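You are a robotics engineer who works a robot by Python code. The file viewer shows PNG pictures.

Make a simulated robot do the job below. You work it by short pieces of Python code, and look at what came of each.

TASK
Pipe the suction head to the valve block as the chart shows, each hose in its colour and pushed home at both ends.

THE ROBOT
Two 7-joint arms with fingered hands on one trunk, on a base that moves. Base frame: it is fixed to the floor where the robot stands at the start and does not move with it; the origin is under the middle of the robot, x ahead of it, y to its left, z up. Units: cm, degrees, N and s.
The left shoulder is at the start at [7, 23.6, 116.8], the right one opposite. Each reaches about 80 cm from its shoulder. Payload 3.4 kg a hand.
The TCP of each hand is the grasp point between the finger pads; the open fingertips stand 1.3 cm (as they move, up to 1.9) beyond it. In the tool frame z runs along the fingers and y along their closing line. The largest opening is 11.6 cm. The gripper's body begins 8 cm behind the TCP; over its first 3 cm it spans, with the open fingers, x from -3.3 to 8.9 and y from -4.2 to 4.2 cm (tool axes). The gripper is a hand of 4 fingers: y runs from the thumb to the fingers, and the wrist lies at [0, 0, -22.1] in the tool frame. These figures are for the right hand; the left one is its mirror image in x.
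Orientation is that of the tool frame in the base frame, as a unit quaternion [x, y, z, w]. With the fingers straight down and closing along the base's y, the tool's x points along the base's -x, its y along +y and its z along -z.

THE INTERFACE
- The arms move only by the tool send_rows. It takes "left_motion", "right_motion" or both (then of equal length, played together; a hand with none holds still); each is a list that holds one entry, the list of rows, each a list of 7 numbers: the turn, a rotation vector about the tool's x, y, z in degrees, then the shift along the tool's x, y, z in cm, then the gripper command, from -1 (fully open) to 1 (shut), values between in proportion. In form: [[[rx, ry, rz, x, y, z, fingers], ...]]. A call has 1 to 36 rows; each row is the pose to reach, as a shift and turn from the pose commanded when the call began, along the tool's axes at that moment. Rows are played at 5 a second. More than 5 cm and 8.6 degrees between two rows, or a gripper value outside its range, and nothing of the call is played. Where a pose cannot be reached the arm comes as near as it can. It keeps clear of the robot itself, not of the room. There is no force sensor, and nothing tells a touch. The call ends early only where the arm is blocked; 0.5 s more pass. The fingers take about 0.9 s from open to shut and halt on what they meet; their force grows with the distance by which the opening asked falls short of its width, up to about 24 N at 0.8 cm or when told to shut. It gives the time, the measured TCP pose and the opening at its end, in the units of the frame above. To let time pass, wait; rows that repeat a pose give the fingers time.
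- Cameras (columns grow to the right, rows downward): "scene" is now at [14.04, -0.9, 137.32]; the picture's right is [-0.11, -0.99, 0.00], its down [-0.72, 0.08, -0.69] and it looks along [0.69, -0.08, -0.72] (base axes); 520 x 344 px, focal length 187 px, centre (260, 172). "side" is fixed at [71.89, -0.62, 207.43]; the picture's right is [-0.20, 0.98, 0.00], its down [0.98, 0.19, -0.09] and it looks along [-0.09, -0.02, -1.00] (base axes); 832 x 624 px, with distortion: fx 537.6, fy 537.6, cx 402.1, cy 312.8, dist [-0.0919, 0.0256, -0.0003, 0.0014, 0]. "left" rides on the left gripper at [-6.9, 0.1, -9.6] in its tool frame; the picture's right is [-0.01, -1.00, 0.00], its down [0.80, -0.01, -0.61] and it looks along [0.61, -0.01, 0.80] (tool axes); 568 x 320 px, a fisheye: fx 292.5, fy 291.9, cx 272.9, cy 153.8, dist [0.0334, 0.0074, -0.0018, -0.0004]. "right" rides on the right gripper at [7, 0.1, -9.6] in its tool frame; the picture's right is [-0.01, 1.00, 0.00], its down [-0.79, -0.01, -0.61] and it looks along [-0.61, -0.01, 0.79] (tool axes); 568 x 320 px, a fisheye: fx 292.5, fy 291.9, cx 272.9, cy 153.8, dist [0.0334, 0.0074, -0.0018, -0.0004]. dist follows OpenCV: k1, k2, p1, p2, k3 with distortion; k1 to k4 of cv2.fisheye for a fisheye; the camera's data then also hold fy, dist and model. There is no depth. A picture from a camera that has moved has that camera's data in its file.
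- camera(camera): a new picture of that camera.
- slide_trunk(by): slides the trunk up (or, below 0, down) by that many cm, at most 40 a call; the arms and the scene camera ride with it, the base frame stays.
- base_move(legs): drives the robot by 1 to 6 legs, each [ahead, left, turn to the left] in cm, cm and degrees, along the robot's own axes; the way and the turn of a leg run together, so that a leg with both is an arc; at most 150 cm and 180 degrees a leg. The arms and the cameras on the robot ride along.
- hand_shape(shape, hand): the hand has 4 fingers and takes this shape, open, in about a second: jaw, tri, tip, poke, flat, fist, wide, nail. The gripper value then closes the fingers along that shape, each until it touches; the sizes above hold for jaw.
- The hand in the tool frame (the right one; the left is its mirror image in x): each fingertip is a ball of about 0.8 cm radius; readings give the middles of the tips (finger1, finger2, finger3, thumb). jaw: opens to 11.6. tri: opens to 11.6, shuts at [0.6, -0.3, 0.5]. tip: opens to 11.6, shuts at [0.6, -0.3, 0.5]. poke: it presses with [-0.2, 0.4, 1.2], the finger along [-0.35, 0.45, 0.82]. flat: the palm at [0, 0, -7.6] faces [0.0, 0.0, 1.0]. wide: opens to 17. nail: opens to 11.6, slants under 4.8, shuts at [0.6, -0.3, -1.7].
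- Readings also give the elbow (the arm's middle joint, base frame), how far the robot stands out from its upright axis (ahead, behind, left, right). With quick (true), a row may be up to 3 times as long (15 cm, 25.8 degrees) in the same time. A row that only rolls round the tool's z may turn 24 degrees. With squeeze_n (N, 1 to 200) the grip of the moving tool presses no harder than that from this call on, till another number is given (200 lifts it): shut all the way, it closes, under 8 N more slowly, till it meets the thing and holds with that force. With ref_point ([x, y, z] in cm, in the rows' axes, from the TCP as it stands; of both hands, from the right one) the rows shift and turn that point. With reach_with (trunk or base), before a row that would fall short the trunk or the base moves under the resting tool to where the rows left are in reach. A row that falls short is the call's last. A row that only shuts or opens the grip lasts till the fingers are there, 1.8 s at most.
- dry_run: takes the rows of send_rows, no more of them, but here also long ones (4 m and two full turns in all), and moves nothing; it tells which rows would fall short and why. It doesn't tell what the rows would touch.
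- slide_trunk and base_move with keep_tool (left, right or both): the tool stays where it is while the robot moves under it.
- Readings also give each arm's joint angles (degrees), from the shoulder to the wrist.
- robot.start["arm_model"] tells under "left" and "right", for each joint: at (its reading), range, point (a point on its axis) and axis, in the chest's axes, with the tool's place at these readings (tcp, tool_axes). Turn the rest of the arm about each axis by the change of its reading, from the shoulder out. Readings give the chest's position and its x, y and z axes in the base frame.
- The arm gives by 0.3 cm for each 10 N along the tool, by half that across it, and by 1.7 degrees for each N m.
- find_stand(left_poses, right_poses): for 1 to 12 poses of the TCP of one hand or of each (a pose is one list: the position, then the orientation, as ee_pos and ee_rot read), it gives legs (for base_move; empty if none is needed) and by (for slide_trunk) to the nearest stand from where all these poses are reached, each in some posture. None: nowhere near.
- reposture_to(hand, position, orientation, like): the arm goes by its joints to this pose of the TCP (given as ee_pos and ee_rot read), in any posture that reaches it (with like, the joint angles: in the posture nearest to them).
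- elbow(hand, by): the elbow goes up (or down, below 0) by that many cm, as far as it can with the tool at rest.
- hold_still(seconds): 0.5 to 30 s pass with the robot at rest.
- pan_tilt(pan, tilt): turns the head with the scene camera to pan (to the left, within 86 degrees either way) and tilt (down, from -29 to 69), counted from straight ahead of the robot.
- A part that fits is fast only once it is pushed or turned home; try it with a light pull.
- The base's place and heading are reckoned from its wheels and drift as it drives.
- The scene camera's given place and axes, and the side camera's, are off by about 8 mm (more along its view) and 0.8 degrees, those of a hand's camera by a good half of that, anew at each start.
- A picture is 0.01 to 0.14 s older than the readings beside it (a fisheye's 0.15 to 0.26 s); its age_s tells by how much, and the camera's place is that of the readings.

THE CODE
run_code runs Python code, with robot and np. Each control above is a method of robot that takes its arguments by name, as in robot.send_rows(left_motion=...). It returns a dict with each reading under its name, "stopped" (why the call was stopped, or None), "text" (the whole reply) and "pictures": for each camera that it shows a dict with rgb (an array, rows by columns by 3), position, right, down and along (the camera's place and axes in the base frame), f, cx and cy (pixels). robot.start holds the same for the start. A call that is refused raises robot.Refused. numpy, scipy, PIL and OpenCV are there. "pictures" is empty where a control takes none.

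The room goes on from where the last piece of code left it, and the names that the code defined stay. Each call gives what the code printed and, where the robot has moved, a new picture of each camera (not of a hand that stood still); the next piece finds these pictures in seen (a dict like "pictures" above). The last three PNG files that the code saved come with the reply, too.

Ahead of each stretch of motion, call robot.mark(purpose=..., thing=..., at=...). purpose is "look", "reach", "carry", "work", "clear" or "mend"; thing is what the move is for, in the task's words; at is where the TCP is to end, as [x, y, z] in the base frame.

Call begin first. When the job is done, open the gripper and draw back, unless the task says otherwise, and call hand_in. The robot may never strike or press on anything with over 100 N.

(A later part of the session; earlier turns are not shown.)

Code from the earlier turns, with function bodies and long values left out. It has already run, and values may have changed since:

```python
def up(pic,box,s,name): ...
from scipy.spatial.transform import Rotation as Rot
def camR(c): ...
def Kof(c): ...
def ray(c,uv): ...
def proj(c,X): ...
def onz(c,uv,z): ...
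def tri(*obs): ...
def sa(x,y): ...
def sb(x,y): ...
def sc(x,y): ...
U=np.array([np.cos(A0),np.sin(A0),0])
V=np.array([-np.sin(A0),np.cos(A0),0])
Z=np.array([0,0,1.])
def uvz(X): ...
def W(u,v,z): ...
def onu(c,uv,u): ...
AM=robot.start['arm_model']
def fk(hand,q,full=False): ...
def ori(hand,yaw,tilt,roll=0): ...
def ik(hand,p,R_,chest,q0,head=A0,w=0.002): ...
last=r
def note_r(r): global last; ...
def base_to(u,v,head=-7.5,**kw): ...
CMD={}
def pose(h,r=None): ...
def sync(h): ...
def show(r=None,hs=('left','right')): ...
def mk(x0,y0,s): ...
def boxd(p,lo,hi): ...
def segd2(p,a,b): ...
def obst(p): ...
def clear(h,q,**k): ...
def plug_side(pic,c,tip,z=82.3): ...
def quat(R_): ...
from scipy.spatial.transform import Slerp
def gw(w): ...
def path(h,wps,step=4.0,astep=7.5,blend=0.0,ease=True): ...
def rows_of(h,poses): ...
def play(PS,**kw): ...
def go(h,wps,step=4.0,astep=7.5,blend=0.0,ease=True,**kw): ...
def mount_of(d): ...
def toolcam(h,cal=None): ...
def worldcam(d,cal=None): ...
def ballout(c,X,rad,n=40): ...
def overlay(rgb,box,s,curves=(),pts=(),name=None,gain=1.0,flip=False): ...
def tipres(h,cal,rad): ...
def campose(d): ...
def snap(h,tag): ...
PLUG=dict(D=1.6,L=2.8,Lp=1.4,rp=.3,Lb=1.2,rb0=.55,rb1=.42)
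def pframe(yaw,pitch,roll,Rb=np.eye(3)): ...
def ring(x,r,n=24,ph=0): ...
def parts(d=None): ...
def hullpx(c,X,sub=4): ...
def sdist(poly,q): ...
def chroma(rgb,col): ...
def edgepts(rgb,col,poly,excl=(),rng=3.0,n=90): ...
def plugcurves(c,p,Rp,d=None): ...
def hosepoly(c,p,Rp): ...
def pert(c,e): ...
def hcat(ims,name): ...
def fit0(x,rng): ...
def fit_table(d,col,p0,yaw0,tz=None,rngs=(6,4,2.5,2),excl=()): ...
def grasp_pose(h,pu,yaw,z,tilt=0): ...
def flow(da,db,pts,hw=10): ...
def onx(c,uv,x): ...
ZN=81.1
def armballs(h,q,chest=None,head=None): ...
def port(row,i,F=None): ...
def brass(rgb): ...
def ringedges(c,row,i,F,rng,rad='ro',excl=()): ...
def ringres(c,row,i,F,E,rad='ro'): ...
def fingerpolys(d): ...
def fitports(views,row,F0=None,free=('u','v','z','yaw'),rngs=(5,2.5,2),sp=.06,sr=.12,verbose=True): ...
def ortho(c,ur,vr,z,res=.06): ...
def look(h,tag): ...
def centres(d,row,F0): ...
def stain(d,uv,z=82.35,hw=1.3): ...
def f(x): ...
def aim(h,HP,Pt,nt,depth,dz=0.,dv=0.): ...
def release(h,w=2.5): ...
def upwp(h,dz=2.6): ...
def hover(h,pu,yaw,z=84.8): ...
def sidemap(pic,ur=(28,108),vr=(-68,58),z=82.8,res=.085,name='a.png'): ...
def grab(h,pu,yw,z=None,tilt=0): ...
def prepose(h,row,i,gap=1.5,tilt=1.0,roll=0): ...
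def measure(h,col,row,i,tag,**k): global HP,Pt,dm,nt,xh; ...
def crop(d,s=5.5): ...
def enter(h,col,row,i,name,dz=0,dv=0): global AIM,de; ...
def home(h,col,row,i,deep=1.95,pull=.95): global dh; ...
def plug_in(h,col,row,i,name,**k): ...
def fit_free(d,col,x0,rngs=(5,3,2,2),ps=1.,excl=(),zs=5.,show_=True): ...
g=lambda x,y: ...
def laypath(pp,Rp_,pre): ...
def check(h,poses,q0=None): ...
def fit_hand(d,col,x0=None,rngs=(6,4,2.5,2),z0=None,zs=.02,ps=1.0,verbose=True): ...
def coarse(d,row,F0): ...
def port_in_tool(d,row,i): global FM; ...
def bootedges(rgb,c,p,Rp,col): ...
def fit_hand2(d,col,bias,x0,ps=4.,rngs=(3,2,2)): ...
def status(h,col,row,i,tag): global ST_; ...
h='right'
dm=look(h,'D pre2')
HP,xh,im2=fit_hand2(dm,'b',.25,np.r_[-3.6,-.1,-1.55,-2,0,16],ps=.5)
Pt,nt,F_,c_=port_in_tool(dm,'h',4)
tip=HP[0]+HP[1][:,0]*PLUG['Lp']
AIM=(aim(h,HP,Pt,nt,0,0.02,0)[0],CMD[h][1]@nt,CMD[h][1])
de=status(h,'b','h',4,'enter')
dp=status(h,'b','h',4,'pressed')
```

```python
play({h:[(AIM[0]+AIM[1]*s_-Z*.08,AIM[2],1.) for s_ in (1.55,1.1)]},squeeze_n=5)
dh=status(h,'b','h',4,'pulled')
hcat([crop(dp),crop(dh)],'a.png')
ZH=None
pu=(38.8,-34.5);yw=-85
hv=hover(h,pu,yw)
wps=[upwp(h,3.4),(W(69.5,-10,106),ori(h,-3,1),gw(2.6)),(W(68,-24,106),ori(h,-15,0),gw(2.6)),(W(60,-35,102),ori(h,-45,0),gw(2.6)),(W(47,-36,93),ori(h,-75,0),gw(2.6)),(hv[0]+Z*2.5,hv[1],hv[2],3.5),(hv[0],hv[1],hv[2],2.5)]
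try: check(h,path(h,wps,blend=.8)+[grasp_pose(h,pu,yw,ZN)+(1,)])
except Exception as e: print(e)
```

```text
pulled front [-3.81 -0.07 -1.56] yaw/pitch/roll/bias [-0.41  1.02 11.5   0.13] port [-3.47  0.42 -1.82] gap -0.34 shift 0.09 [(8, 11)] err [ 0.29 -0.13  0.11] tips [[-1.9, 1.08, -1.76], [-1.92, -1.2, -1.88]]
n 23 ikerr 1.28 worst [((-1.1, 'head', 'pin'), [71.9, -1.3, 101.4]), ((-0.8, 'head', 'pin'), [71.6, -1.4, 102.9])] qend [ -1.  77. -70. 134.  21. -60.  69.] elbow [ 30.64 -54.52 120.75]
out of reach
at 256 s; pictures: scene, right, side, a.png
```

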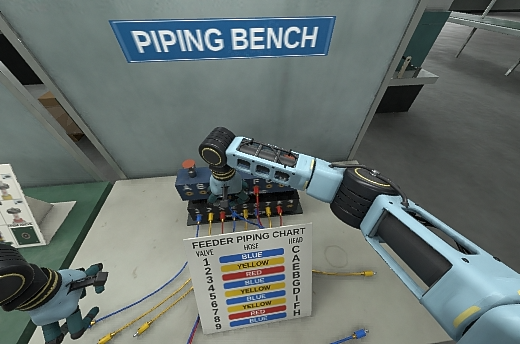

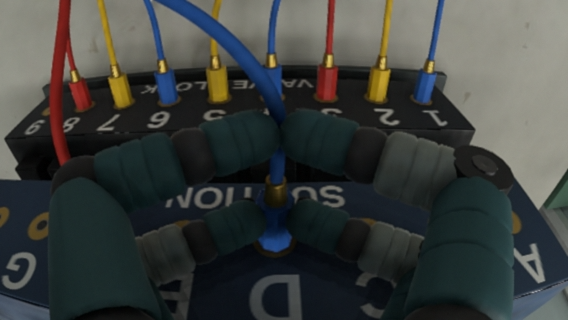

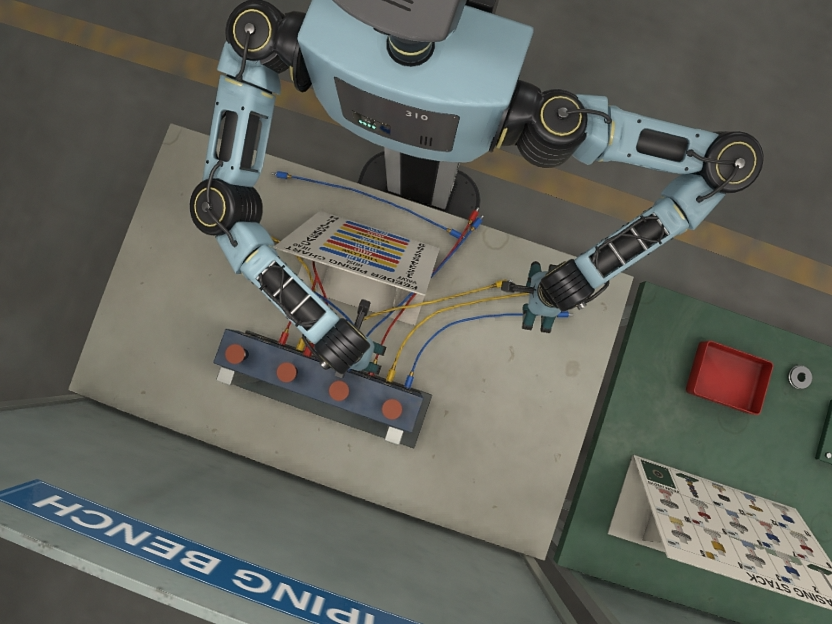

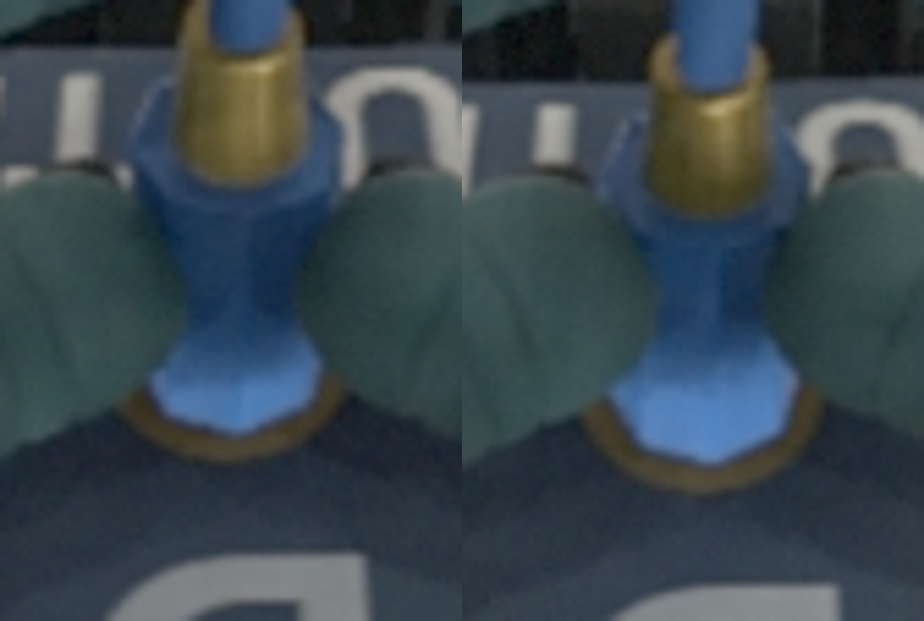

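```python
def checkb(h,poses,bu,bv=-5.,dz=0,q0=None,head=None,verbose=True):
    q=np.array(last[h+'_joint angles'] if q0 is None else q0,float);ch=W(bu,bv,last['chest position'][2]+dz);hd=np.radians(last['robot x, y, heading'][2] if head is None else head);worst=[];em=0;Q=[]
    for p,R_,g_ in poses:
        q,e,el=ik(h,p,R_,ch,q,hd);em=max(em,e);Q.append(q)
        B=[b for b in armballs(h,q,ch,hd) if b[0]!='pin'];o=obst(np.array([b[1] for b in B]));rr=np.array([b[2] for b in B])
        worst.append(min((round(float((d-rr).min()),1),n,B[np.argmin(d-rr)][0],tuple(uvz(p).round(0))) for n,d in o.items()))
    Q=np.array(Q);rg=np.array(AM[h]['range'])
    if verbose: print(bu,bv,dz,'ikerr %.2f'%em,'margin',np.minimum(Q.min(0)-rg[:,0],rg[:,1]-Q.max(0)).round(0),sorted(worst)[0])
    return Q
pp9,Rp9=prepose(h,'v',9,gap=1.6,roll=5);ppH,RpH=prepose(h,'h',8,gap=1.7);ppI,RpI=prepose(h,'h',9,gap=1.7)
gp=grasp_pose(h,pu,yw,ZN)
hang=[(gp[0]+Z*2.4,gp[1],1.,.9),(W(39.5,-38,91),ori(h,-82,3),1.,3.5),(W(41,-48,106),ori(h,-65,18),1.,3.5),(W(46,-55,119),ori(h,-35,30),1.,3.5),(W(56,-57,126),ori(h,0,33),1.,3.5),(W(66,-56,125),ori(h,20,33),1.,3.)]
allp=path(h,wps+[(gp[0],gp[1],1.)]+laypath(pp9,Rp9,hang),blend=.8)
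for bu in (19,17,15,13):
    checkb(h,allp[8:]+[(pp9+U*3.7,Rp9,1),(ppH+U*3.8,RpH,1)],bu)
print(AM[h]['range'])
```

```text
19 -5.0 0 ikerr 3.60 margin [88.  0. 60.  0. 53. 14. 61.] (-0.3, 'head', 'knuckle', (np.float64(73.0), np.float64(-18.0), np.float64(100.0)))
17 -5.0 0 ikerr 2.58 margin [91.  4. 63.  0. 54. 14. 61.] (-0.3, 'head', 'knuckle', (np.float64(73.0), np.float64(-18.0), np.float64(100.0)))
15 -5.0 0 ikerr 1.50 margin [92. 10. 65.  0. 58. 14. 61.] (-0.3, 'head', 'knuckle', (np.float64(73.0), np.float64(-18.0), np.float64(100.0)))
13 -5.0 0 ikerr 0.37 margin [93. 17. 68.  0. 62. 15. 60.] (-0.3, 'head', 'knuckle', (np.float64(73.0), np.float64(-18.0), np.float64(100.0)))
[[-66.0, 170.0], [-23.0, 147.0], [-147.0, 147.0], [2.0, 144.0], [-164.0, 164.0], [-115.0, 115.0], [-172.0, 172.0]]
at 256 s; pictures: none, as the robot has not moved
```

```python
for bu in (16,):
    Q=checkb(h,allp[8:],bu)
    for (p,R_,g_),q in zip(allp[8:],Q): print(uvz(p).round(0),q.round(0))
```

```text
16 -5.0 0 ikerr 2.05 margin [91.  7. 64.  0. 56. 14. 61.] (3.4, 'head', 'fore', (np.float64(69.0), np.float64(-22.0), np.float64(87.0)))
[ 67. -25. 105.] [  69.   40.  -65.   91.   74. -101.  -26.]
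[ 65. -28. 105.] [  66.   47.  -64.   97.   75. -100.  -20.]
[ 63. -31. 104.] [ 63.  54. -63. 102.  75. -98. -13.]
[ 61. -33. 103.] [ 59.  61. -62. 107.  76. -95.  -8.]
[ 59. -35. 101.] [ 55.  67. -62. 112.  77. -91.  -0.]
[ 55. -35.  99.] [ 51.  73. -63. 118.  75. -86.   9.]
[ 52. -36.  97.] [ 47.  78. -65. 124.  73. -80.  18.]
[ 49. -36.  94.] [ 43.  82. -68. 129.  69. -75.  28.]
[ 46. -35.  92.] [ 39.  84. -71. 132.  64. -70.  38.]
[ 43. -34.  91.] [ 36.  84. -74. 136.  57. -68.  46.]
[ 41. -32.  89.] [ 32.  82. -77. 138.  50. -67.  55.]
[ 39. -31.  87.] [ 29.  80. -80. 138.  43. -66.  62.]
[ 38. -31.  84.] [ 26.  77. -82. 134.  39. -64.  63.]
[ 38. -31.  82.] [ 25.  74. -83. 129.  37. -62.  63.]
[ 38. -31.  82.] [ 25.  74. -83. 129.  37. -62.  63.]
[ 38. -31.  83.] [ 26.  75. -82. 131.  38. -63.  63.]
[ 39. -32.  85.] [ 27.  78. -81. 134.  40. -63.  61.]
[ 39. -34.  87.] [ 28.  85. -80. 137.  44. -63.  57.]
[ 39. -36.  89.] [ 30.  92. -78. 140.  49. -62.  52.]
[ 40. -39.  92.] [ 32.  98. -76. 142.  54. -62.  46.]
[ 40. -41.  95.] [ 32. 104. -71. 144.  59. -63.  40.]
[ 40. -42.  98.] [ 32. 109. -65. 144.  66. -64.  32.]
[ 40. -44. 101.] [ 32. 115. -60. 144.  73. -64.  23.]
[ 41. -46. 103.] [ 35. 121. -58. 144.  78. -64.  15.]
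[ 41. -48. 106.] [ 39. 126. -56. 144.  82. -64.   6.]
[ 42. -50. 109.] [ 44. 131. -56. 144.  85. -63.  -6.]
[ 43. -51. 112.] [ 50. 136. -56. 144.  88. -61. -17.]
[ 44. -53. 115.] [ 54. 140. -56. 144.  89. -59. -27.]
[ 46. -54. 118.] [ 57. 140. -54. 140.  93. -59. -39.]
[ 47. -55. 120.] [ 59. 138. -53. 135.  97. -60. -50.]
[ 49. -56. 121.] [ 60. 133. -51. 130. 101. -61. -60.]
[ 52. -56. 123.] [ 61. 128. -50. 123. 104. -64. -70.]
[ 54. -57. 124.] [ 61. 123. -47. 117. 107. -66. -80.]
[ 56. -57. 126.] [ 60. 116. -44. 110. 108. -70. -89.]
[ 59. -57. 126.] [ 58. 109. -40. 103. 107. -73. -95.]
[ 62. -56. 125.] [  57.   99.  -36.   96.  103.  -78. -100.]
[ 64. -56. 125.] [  60.   89.  -34.   88.   98.  -84. -107.]
[ 66. -56. 123.] [  59.   86.  -35.   85.   98.  -83. -111.]
[ 66. -54. 121.] [  57.   86.  -37.   89.   98.  -80. -108.]
[ 66. -51. 120.] [  57.   84.  -38.   94.   94.  -81. -102.]
[ 67. -48. 119.] [ 58.  81. -39.  98.  90. -83. -96.]
[ 67. -45. 118.] [ 59.  76. -41. 100.  86. -86. -90.]
[ 68. -42. 116.] [ 61.  71. -43. 101.  82. -89. -84.]
[ 68. -39. 113.] [ 62.  65. -46. 100.  78. -92. -79.]
[ 69. -37. 111.] [ 63.  59. -49.  98.  75. -94. -74.]
[ 69. -34. 109.] [ 63.  54. -52.  96.  72. -96. -70.]
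[ 69. -32. 106.] [ 62.  50. -55.  94.  69. -96. -66.]
[ 69. -30. 104.] [ 61.  45. -57.  91.  67. -96. -62.]
[ 69. -28. 101.] [ 60.  40. -60.  86.  66. -96. -59.]
[ 69. -27.  98.] [ 58.  38. -61.  83.  64. -93. -57.]
[ 69. -26.  95.] [ 56.  36. -61.  80.  64. -89. -56.]
[ 69. -25.  92.] [ 54.  35. -61.  77.  63. -85. -55.]
[ 69. -24.  90.] [ 52.  33. -62.  75.  62. -83. -55.]
[ 69. -24.  89.] [ 52.  31. -63.  72.  61. -82. -55.]
[ 69. -23.  88.] [ 51.  29. -63.  70.  61. -80. -55.]
[ 69. -22.  87.] [ 51.  28. -64.  69.  60. -79. -55.]
at 256 s; pictures: none, as the robot has not moved
```

```python
hang=[(gp[0]+Z*2.4,gp[1],1.,.9),(W(39.5,-39,88),ori(h,-84,0),1.,3.5),(W(41,-52,97),ori(h,-75,8),1.,3.5),(W(44,-61,110),ori(h,-50,20),1.,3.5),(W(49,-62,124),ori(h,-20,30),1.,3.5),(W(58,-59,127),ori(h,5,33),1.,3.),(W(66,-56,125.5),ori(h,20,33),1.,3.)]
allp=path(h,wps+[(gp[0],gp[1],1.)]+laypath(pp9,Rp9,hang),blend=.8)
Q=checkb(h,allp[8:],16)
for (p,R_,g_),q in list(zip(allp[8:],Q))[10:42:2]: print(uvz(p).round(0),q.round(0))
checkb(h,[(pp9+U*3.7,Rp9,1),(ppH+U*3.8,RpH,1),(ppI+U*3.8,RpI,1)],16).round(0)
```

```text
16 -5.0 0 ikerr 0.00 margin [91. 12. 64.  6. 53. 14. 61.] (3.4, 'head', 'fore', (np.float64(69.0), np.float64(-22.0), np.float64(87.0)))
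[ 41. -32.  89.] [ 32.  83. -77. 138.  50. -67.  54.]
[ 38. -31.  85.] [ 27.  77. -82. 134.  39. -65.  63.]
[ 38. -31.  82.] [ 25.  73. -83. 129.  37. -62.  63.]
[ 39. -32.  84.] [ 26.  78. -82. 133.  40. -62.  61.]
[ 39. -38.  87.] [ 29.  92. -79. 135.  51. -55.  49.]
[ 40. -43.  91.] [ 31. 104. -76. 135.  61. -53.  35.]
[ 41. -49.  95.] [ 33. 113. -73. 134.  71. -52.  20.]
[ 42. -54. 100.] [ 36. 122. -70. 132.  78. -52.   2.]
[ 43. -58. 105.] [ 40. 129. -66. 130.  85. -52. -18.]
[ 44. -61. 111.] [ 46. 134. -63. 126.  93. -53. -38.]
[ 47. -62. 118.] [ 53. 135. -58. 122. 102. -58. -60.]
[ 49. -62. 123.] [ 58. 131. -51. 115. 108. -64. -78.]
[ 54. -60. 126.] [ 56. 120. -44. 106. 111. -69. -91.]
[ 60. -58. 127.] [  52.  105.  -33.   95.  108.  -76. -101.]
[ 65. -56. 125.] [  56.   85.  -28.   85.   96.  -87. -109.]
[ 66. -54. 121.] [  52.   86.  -31.   89.   97.  -80. -108.]
16 -5.0 0 ikerr 0.00 margin [ 98.  44.  74.  51.  94.  23. 111.] (-0.3, 'head', 'knuckle', (np.float64(73.0), np.float64(-23.0), np.float64(100.0)))
at 256 s; pictures: none, as the robot has not moved
```

```python
robot.mark(purpose='clear',thing='blue hose 6 at head port D',at=upwp(h,3.4)[0].tolist())
release(h)
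robot.mark(purpose='reach',thing='blue hose 9, right plug',at=hv[0].tolist())
go(h,[upwp(h,3.6),(W(69.5,-10,106.5),ori(h,-3,1),gw(2.6)),(W(68,-24,106),ori(h,-15,0),gw(2.6)),(W(61,-36,101),ori(h,-50,0),gw(2.6))],blend=.8)
base_to(16,-5,-7.8)
w2=[(W(45,-35,92),ori(h,-78,0),gw(2.6)),(hv[0]+Z*2,hv[1],hv[2],3.5),(hv[0],hv[1],hv[2],2.5)]
check(h,path(h,w2,blend=.8))
go(h,w2,blend=.8)
d9=look(h,'h9 hover');show()
pu,yw,im=fit_table(d9,'b',pu,yw,tz=82.47,rngs=(10,8,6,4,2.5,2))
hcat([im],'a.png')
```

```text
n 9 ikerr 0.0 worst [((6.3, 'chart', 'knuckle'), [38.5, -30.8, 84.8]), ((6.6, 'chart', 'knuckle'), [38.5, -30.8, 85.9])] qend [ 29.  77. -86. 136.  38. -65.  65.] elbow [ 27.89 -55.11 122.03]
t 266.1 stopped None base [15.91, -7.31, -7.8] chest [ 16.56  -5.35 129.67]
left uvz [44.04 29.77 97.84] err [-0.17 -0.01 -0.02] [ 0.09 -0.07 -0.  ] w 2.58 elbow [ 19.37  45.23 128.79] q [89.8, 105.2, -113.0, 140.0, 72.0, -75.3, 46.9]
   tips [[-1.89, 2.11, -1.66], [1.89, 2.01, -1.81], [1.89, -2.18, -1.7], [-1.95, -2.1, -1.71]]
right uvz [ 38.45 -30.71  84.84] err [-0.03  0.1   0.04] [-0.23 -0.11  0.07] w 2.56 elbow [ 27.53 -55.07 121.9 ] q [27.7, 77.3, -84.2, 135.7, 37.3, -64.8, 64.9]
   tips [[1.9, 2.09, -1.61], [-1.96, 2.14, -1.75], [-1.92, -2.08, -1.84], [1.9, -2.07, -1.85]]
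plug [ 38.35 -34.47  83.16] yaw -82.2 roll 3.4 n 72 rms 0.14
at 266 s; pictures: scene, right, left, side, a.png
```

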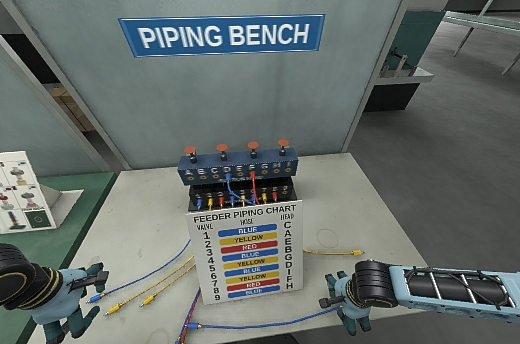

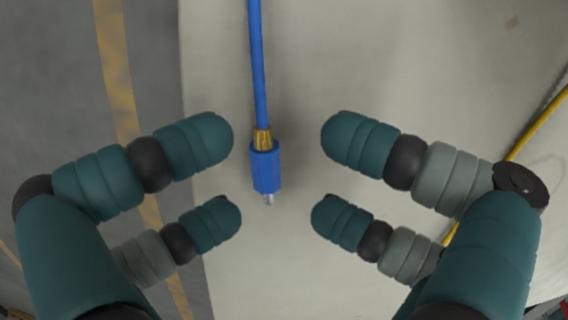

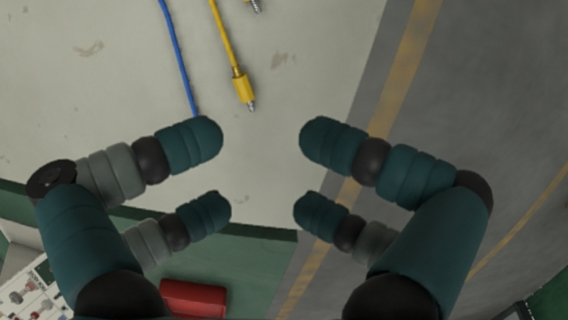

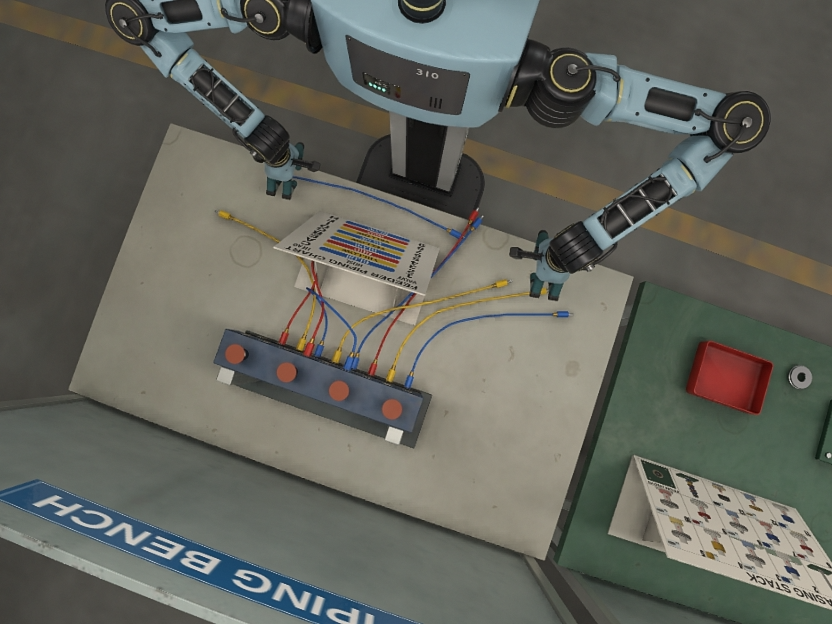

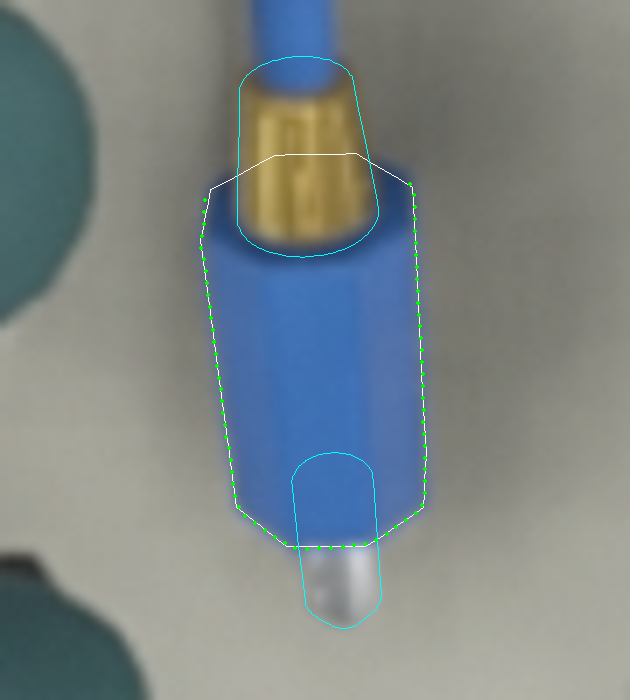

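```python
p,R_=grab(h,pu,yw)
robot.mark(purpose='carry',thing='blue hose 9 to valve 9',at=pp9.tolist())
hang[0]=(p+Z*2.4,R_,1.,.9)
go(h,hang[:5],blend=.8)
d=look(h,'h9 hang');show(hs=[h])
H_,x_,im=fit_hand(d,'b');hcat([im],'b.png')
sp=robot.camera(camera='side')['pictures']['side'];sidemap(sp,(25,95),(-72,25),name='a.png')
```

```text
shut: err [ 0.06 -0.04  0.2 ] tips [[1.96, 0.82, -1.7], [-1.94, 1.32, -1.79], [-1.97, -1.4, -1.84], [1.98, -0.72, -1.71]]
t 273.8 stopped None base [15.91, -7.31, -7.8] chest [ 16.62  -5.45 129.73]
right uvz [ 48.9  -62.08 123.99] err [-0.1  -0.08 -0.01] [ 0.02 -0.19  0.08] w 0.21 elbow [  9.04 -50.23 140.09] q [58.8, 134.3, -51.8, 115.8, 110.5, -63.6, -79.9]
   tips [[1.96, 0.82, -1.7], [-1.94, 1.32, -1.79], [-1.8, -1.3, -1.82], [1.98, -0.72, -1.71]]
in hand [-3.64 -0.06 -1.99 -0.58  0.19 -0.58  0.26] n 59 rms 0.29 tip [-5.09 -0.08 -1.99]
at 276 s; pictures: scene, right, side, b.png, a.png
```

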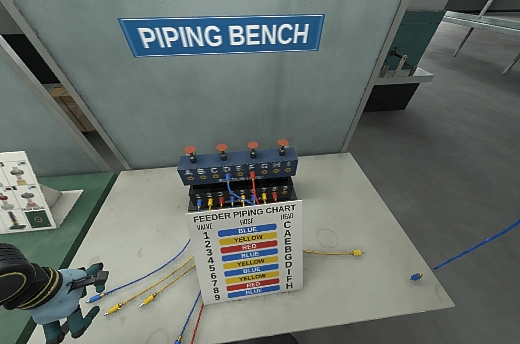

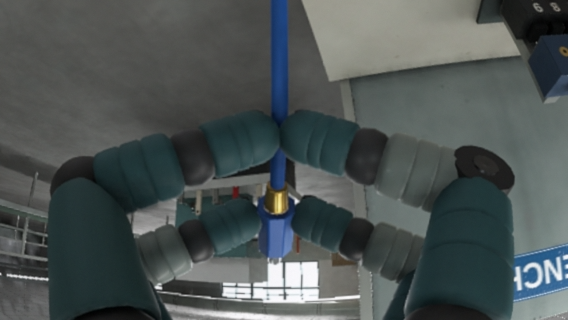

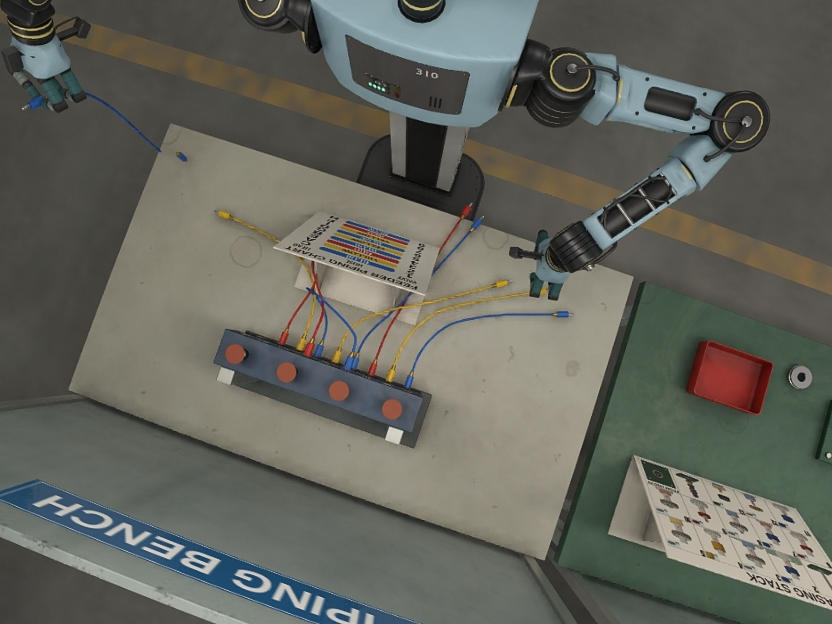

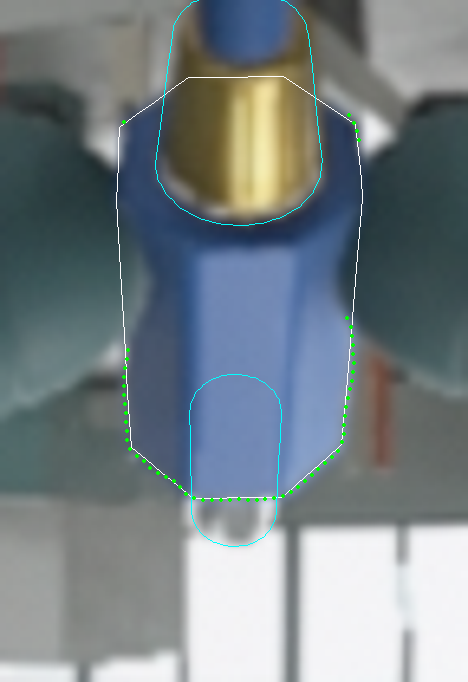

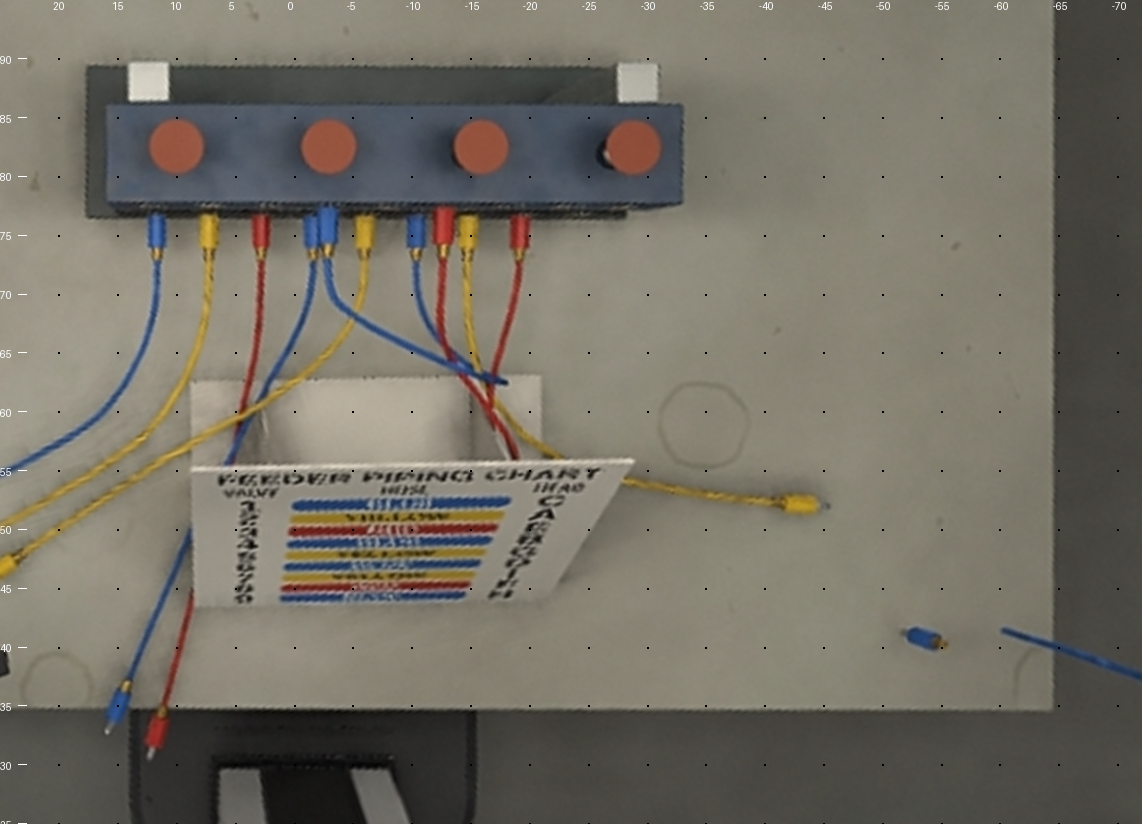

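```python
sc1=robot.camera(camera='scene')['pictures']['scene'];sp=robot.camera(camera='side')['pictures']['side']
hcat([overlay(sc1['rgb'],(395,235,485,300),8),overlay(sp['rgb'],(125,115,205,180),8)],'a.png')
```

```text
at 279 s; pictures: a.png
```

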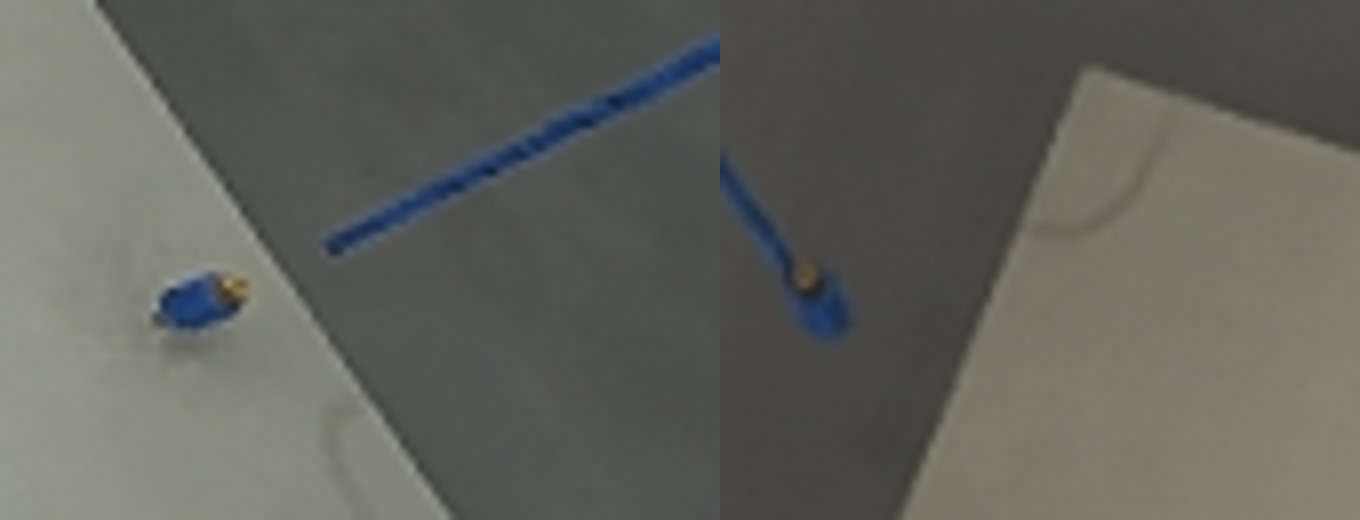

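```python
import cv2
def blueblob(pic,box):
    x0,y0,x1,y1=box;a=pic['rgb'][y0:y1,x0:x1].astype(float);m=((a[...,2]-a[...,0])>35).astype(np.float32)
    b=cv2.GaussianBlur(m,(0,0),2.5);y,x=np.unravel_index(b.argmax(),b.shape);return x+x0,y+y0
ims=[]
for i in range(8):
    r=robot.camera(camera='side');sp=r['pictures']['side'];px=blueblob(sp,(80,120,215,200))
    print(r.get('time_s'),px,uvz(onz(sp,px,87)))
    ims.append(overlay(sp['rgb'],(80,100,215,200),1.4))
hcat(ims,'a.png')
```

```text
None (np.int64(142), np.int64(155)) [ 45.46 -65.54  87.  ]
None (np.int64(149), np.int64(154)) [ 44.71 -63.97  87.  ]
None (np.int64(136), np.int64(120)) [ 37.75 -70.41  87.  ]
None (np.int64(183), np.int64(155)) [ 42.43 -55.89  87.  ]
None (np.int64(195), np.int64(157)) [ 42.01 -52.92  87.  ]
None (np.int64(202), np.int64(159)) [ 41.95 -51.11  87.  ]
None (np.int64(197), np.int64(161)) [ 42.78 -52.09  87.  ]
None (np.int64(187), np.int64(162)) [ 43.74 -54.31  87.  ]
at 282 s; pictures: a.png
```

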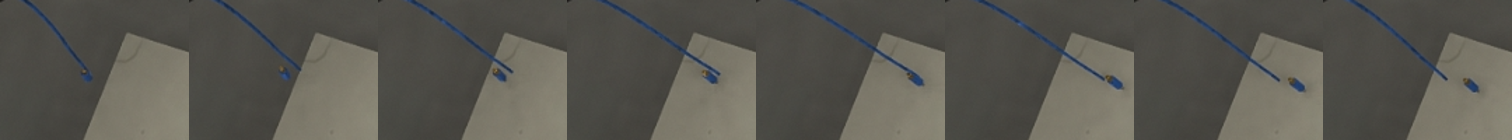

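```python
p0,R0=CMD[h];p1,R1=W(66,-53,125),ori(h,20,33)
sl=Slerp([0,1],Rot.from_matrix([R0,R1]))
ps=[(p0+(p1-p0)*t+Z*1.2*np.sin(np.pi*t),sl(t).as_matrix(),1.) for t in np.arange(1,13)/12]
ps+=[(p1-Z*dz,R1,1.) for dz in (.6,1.2,1.7,2.1,2.5,2.8,3.1,3.4,3.7)]
check(h,ps)
play({h:ps})
ims=[]
for i in range(4):
    r=robot.camera(camera='side');sp=r['pictures']['side'];ims.append(overlay(sp['rgb'],(60,150,250,300),2))
hcat(ims,'a.png');sidemap(sp,(30,90),(-72,0),name='b.png')
```

```text
n 21 ikerr 0.0 worst [((29.8, 'chart', 'knuckle'), [66.0, -53.0, 121.3]), ((30.0, 'chart', 'knuckle'), [66.0, -53.0, 121.6])] qend [  45.   91.  -28.   95.  101.  -75. -105.] elbow [ 25.58 -56.53 130.78]
at 290 s; pictures: scene, right, side, a.png, b.png
```

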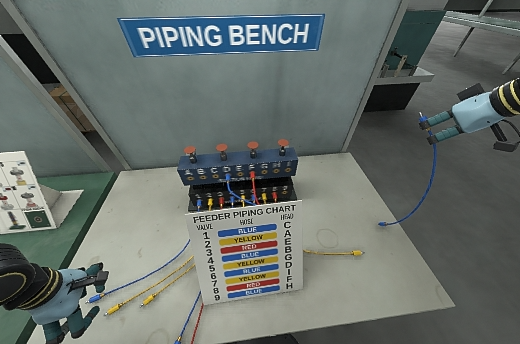

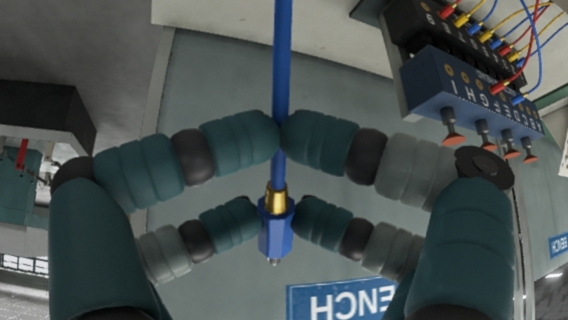

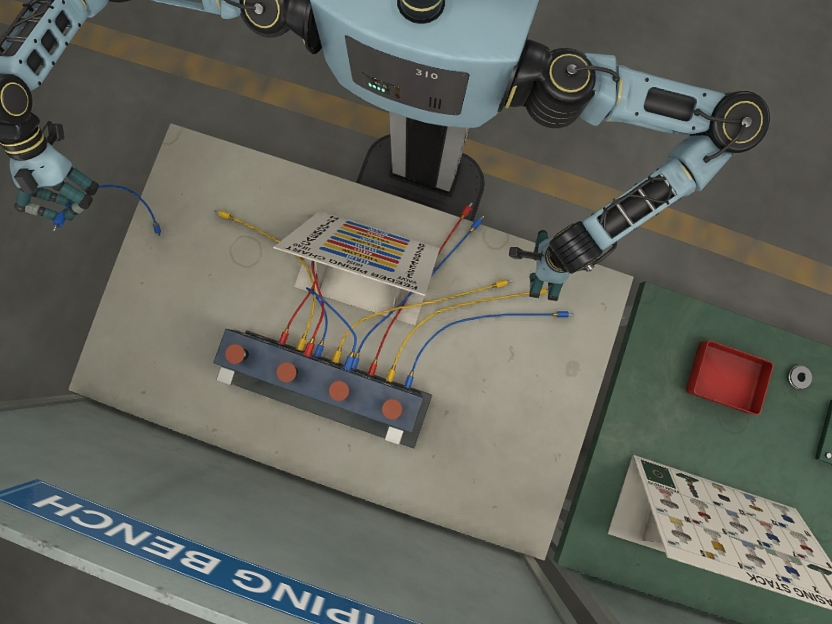

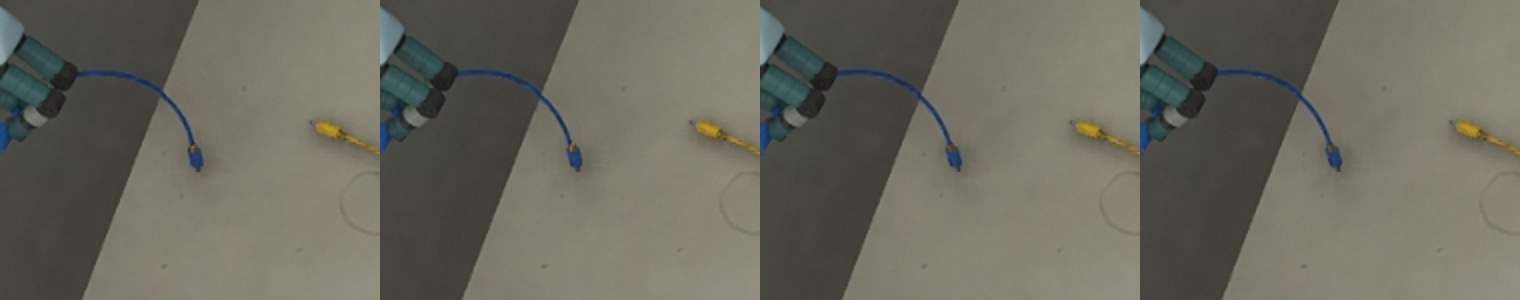

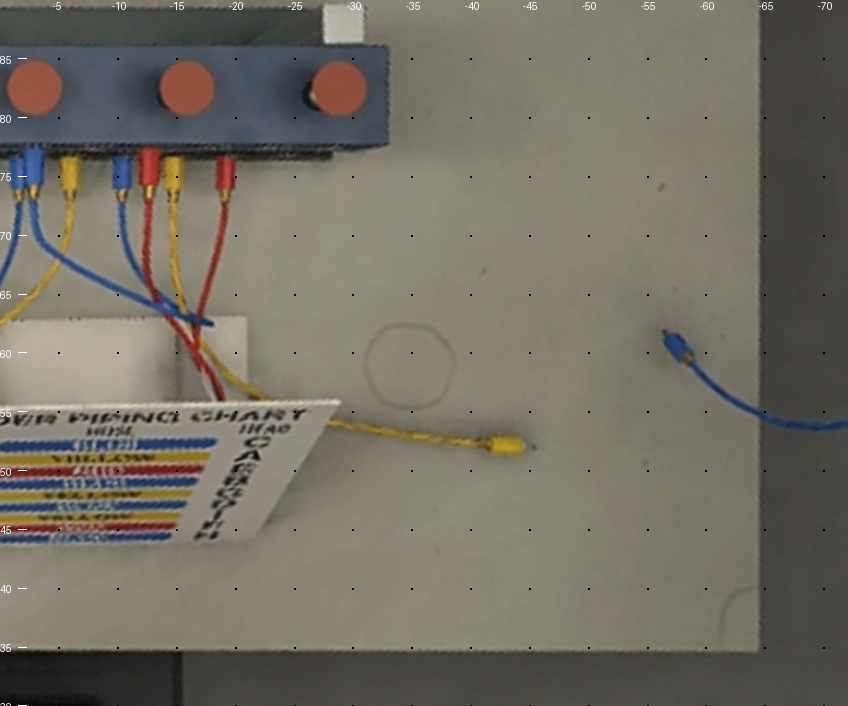

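```python
w=[(W(67,-44,120.5),ori(h,20,27),1.,3.),(W(68.5,-33,113.5),ori(h,15,15),1.,3.5),(W(69.3,-26.5,101),ori(h,6,2),1.,3.5),(pp9+Z*4-V*2-U*.2,Rp9,1.,3),(pp9,Rp9,1.,1.5)]
check(h,path(h,w,blend=.8))
go(h,w,blend=.8)
measure(h,'b','v',9,'v9 pre')
H2,x2,im2=fit_hand2(dm,'b',.3,xh,ps=.5)
```

```text
n 19 ikerr 0.0 worst [((1.4, 'valve', 'pin'), [69.4, -22.7, 88.0]), ((1.4, 'valve', 'pin'), [69.4, -22.3, 87.3])] qend [ 47.  27. -58.  71.  56. -82. -56.] elbow [ 42.92 -39.43 113.49]
t 295.1 stopped None base [15.91, -7.31, -7.8] chest [ 16.85  -5.29 129.71]
right uvz [ 69.31 -22.33  87.51] err [-0.13  0.    0.19] [-0.22 -0.04 -0.13] w 0.2 elbow [ 42.82 -39.12 112.98] q [45.2, 27.2, -55.4, 73.2, 53.5, -83.5, -55.5]
   tips [[1.96, 0.82, -1.7], [-1.94, 1.32, -1.79], [-1.8, -1.3, -1.82], [1.98, -0.72, -1.71]]
in hand [-3.62 -0.08 -1.99 -1.41  0.38 -0.27  0.41] n 61 rms 0.35 tip [-5.07 -0.12 -2.  ]
{'u': (np.float64(76.141), np.float64(0.062)), 'v': (np.float64(-5.86), np.float64(0.07)), 'zv': (np.float64(89.391), np.float64(0.066)), 'ro': (np.float64(0.976), np.float64(0.006))} [(0, 8, 12), (0, 9, 32)] rms 0.28
[[-0.    0.   -0.   -0.05 -0.05 -0.11]]
port in tool [-6.72 -0.1  -1.8 ] [-1.   -0.    0.02] port-tip (uvz) [ 1.65  0.02 -0.17]
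v9 pre [-3.55 -0.09 -2.05 -1.49 -0.02 -0.73] n 62 rms 0.38 tip [-5.   -0.12 -2.05] sd [0.05 0.01 0.03 0.37 0.46 1.2 ]
at 295 s; pictures: scene, right, side, a.png
```

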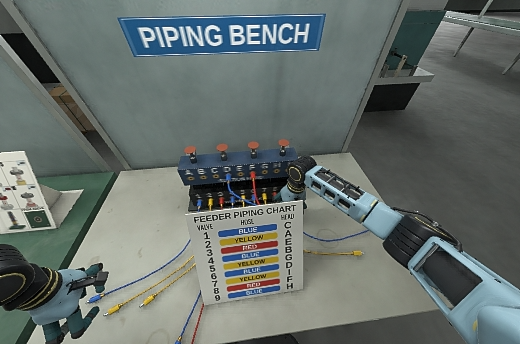

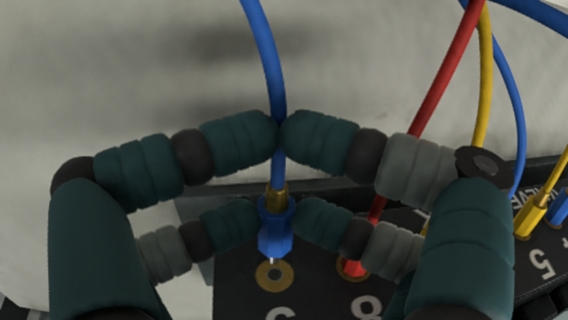

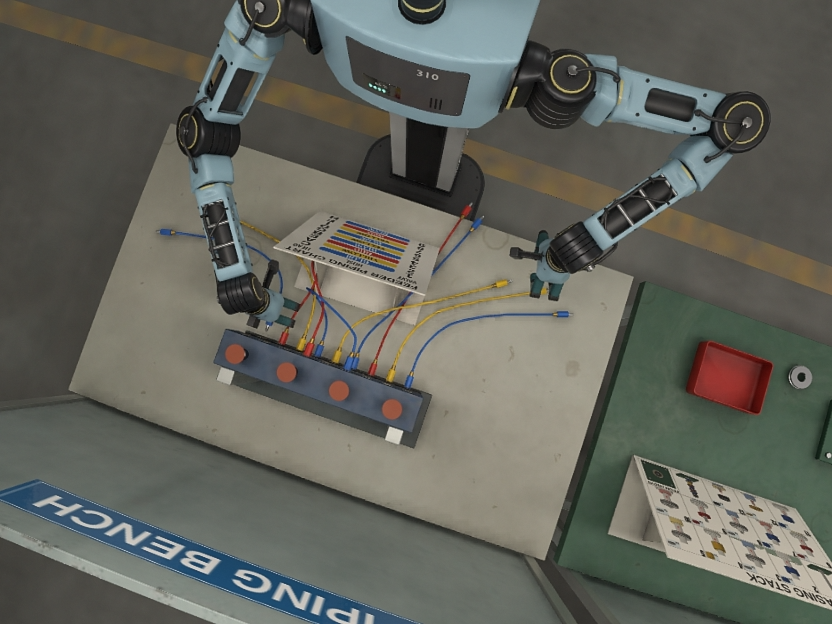

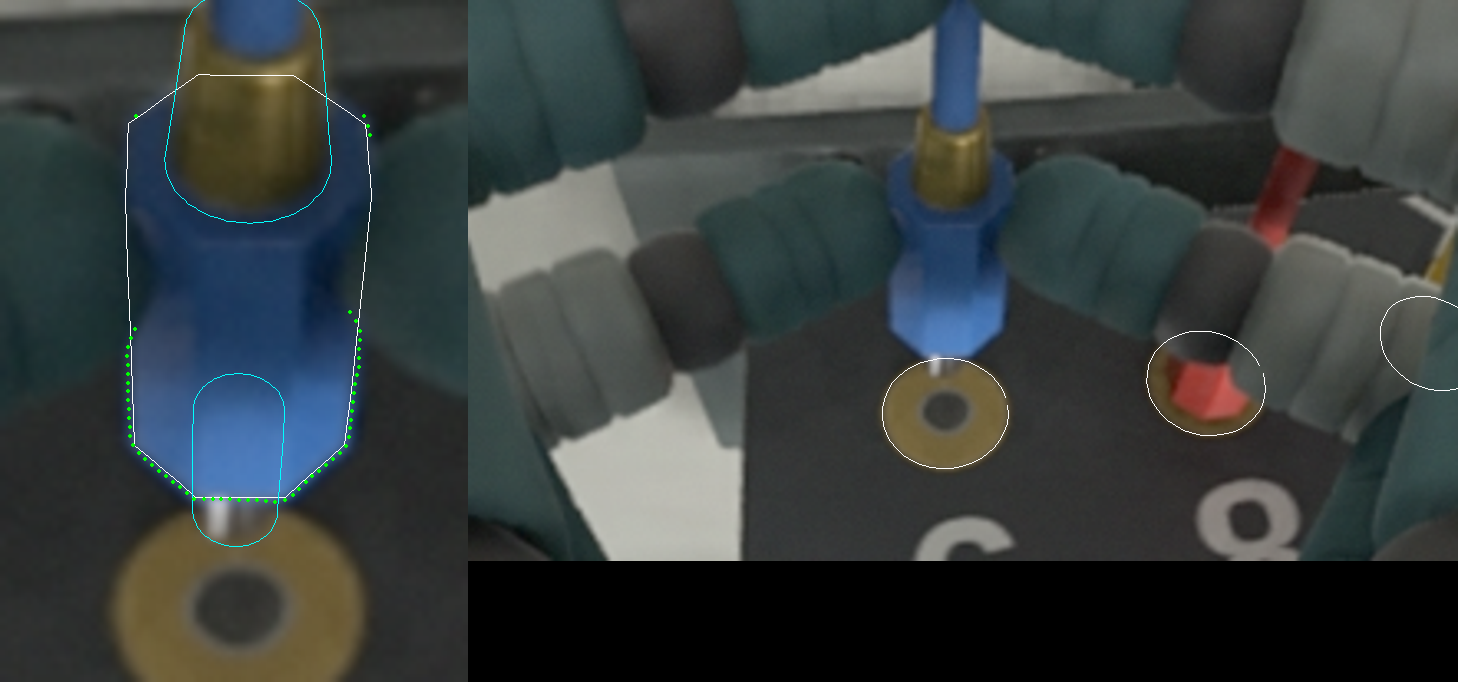

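```python
plug_in(h,'b','v',9,'blue hose 9 into valve 9')
```

```text
enter front [-3.66 -0.1  -2.02] yaw/pitch/roll/bias [-1.37  1.26 -0.86  0.7 ] port [0. 0. 0.] gap -3.66 shift 0.04 no rings err [-0.16  0.1   0.11] tips [[-1.94, 1.32, -1.79], [-1.8, -1.3, -1.82]]
pressed err [-0.67  0.03  0.16]
pulled front [-3.76 -0.09 -1.99] yaw/pitch/roll/bias [-0.68  0.16  0.38  0.47] port [-4.    0.15 -1.77] gap 0.24 shift 0.14 [(5, 12)] err [0.17 0.01 0.13] tips [[-1.84, 1.18, -1.78], [-1.8, -1.3, -1.82]]
at 301 s; pictures: scene, right, side, a.png
```

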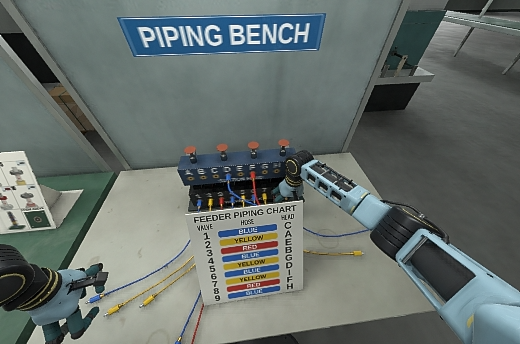

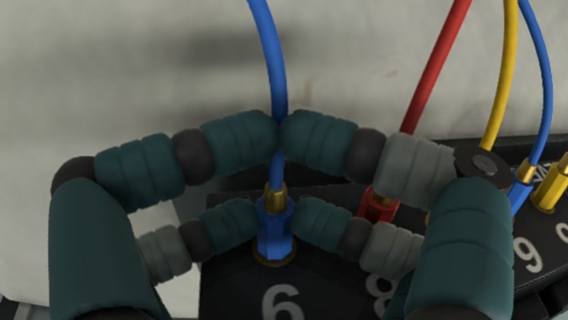

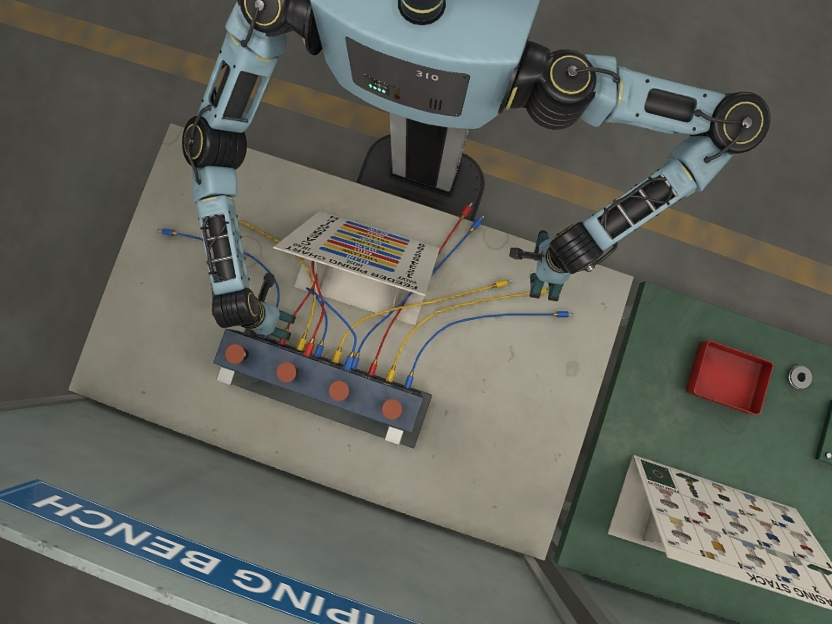

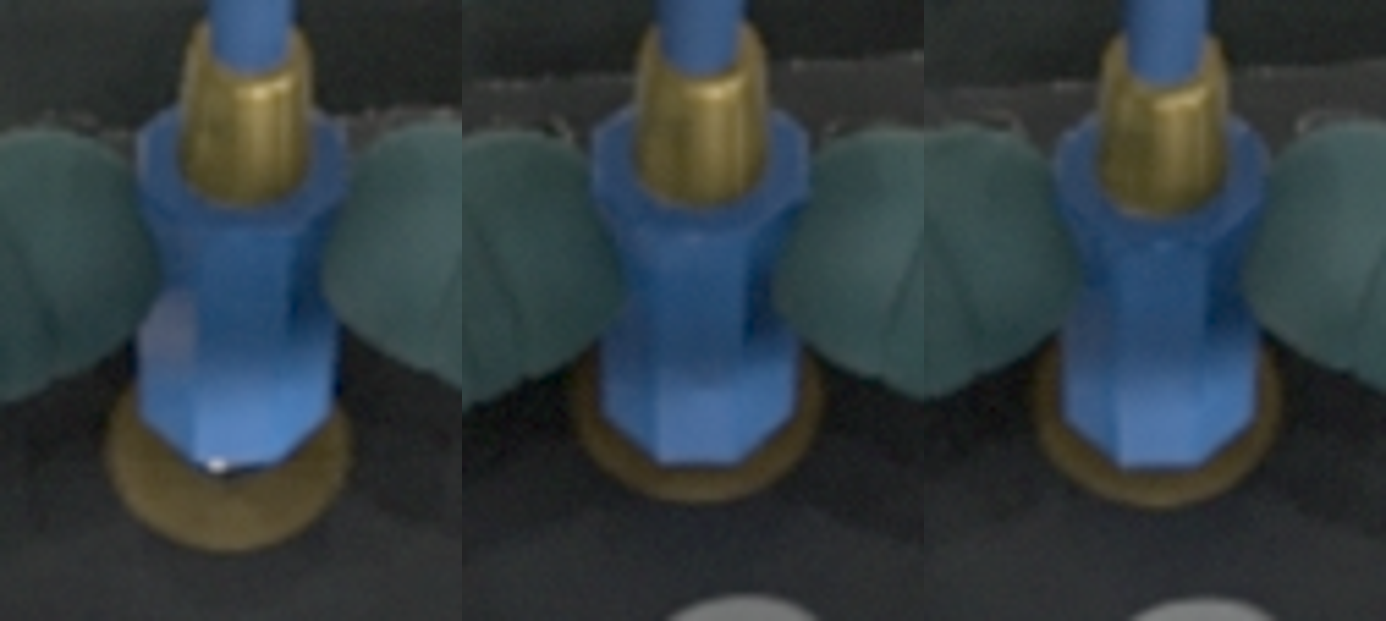

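```python
sidemap(seen['side'],(40,85),(-68,-10),res=.06,name='a.png')
```

```text
at 301 s; pictures: a.png
```

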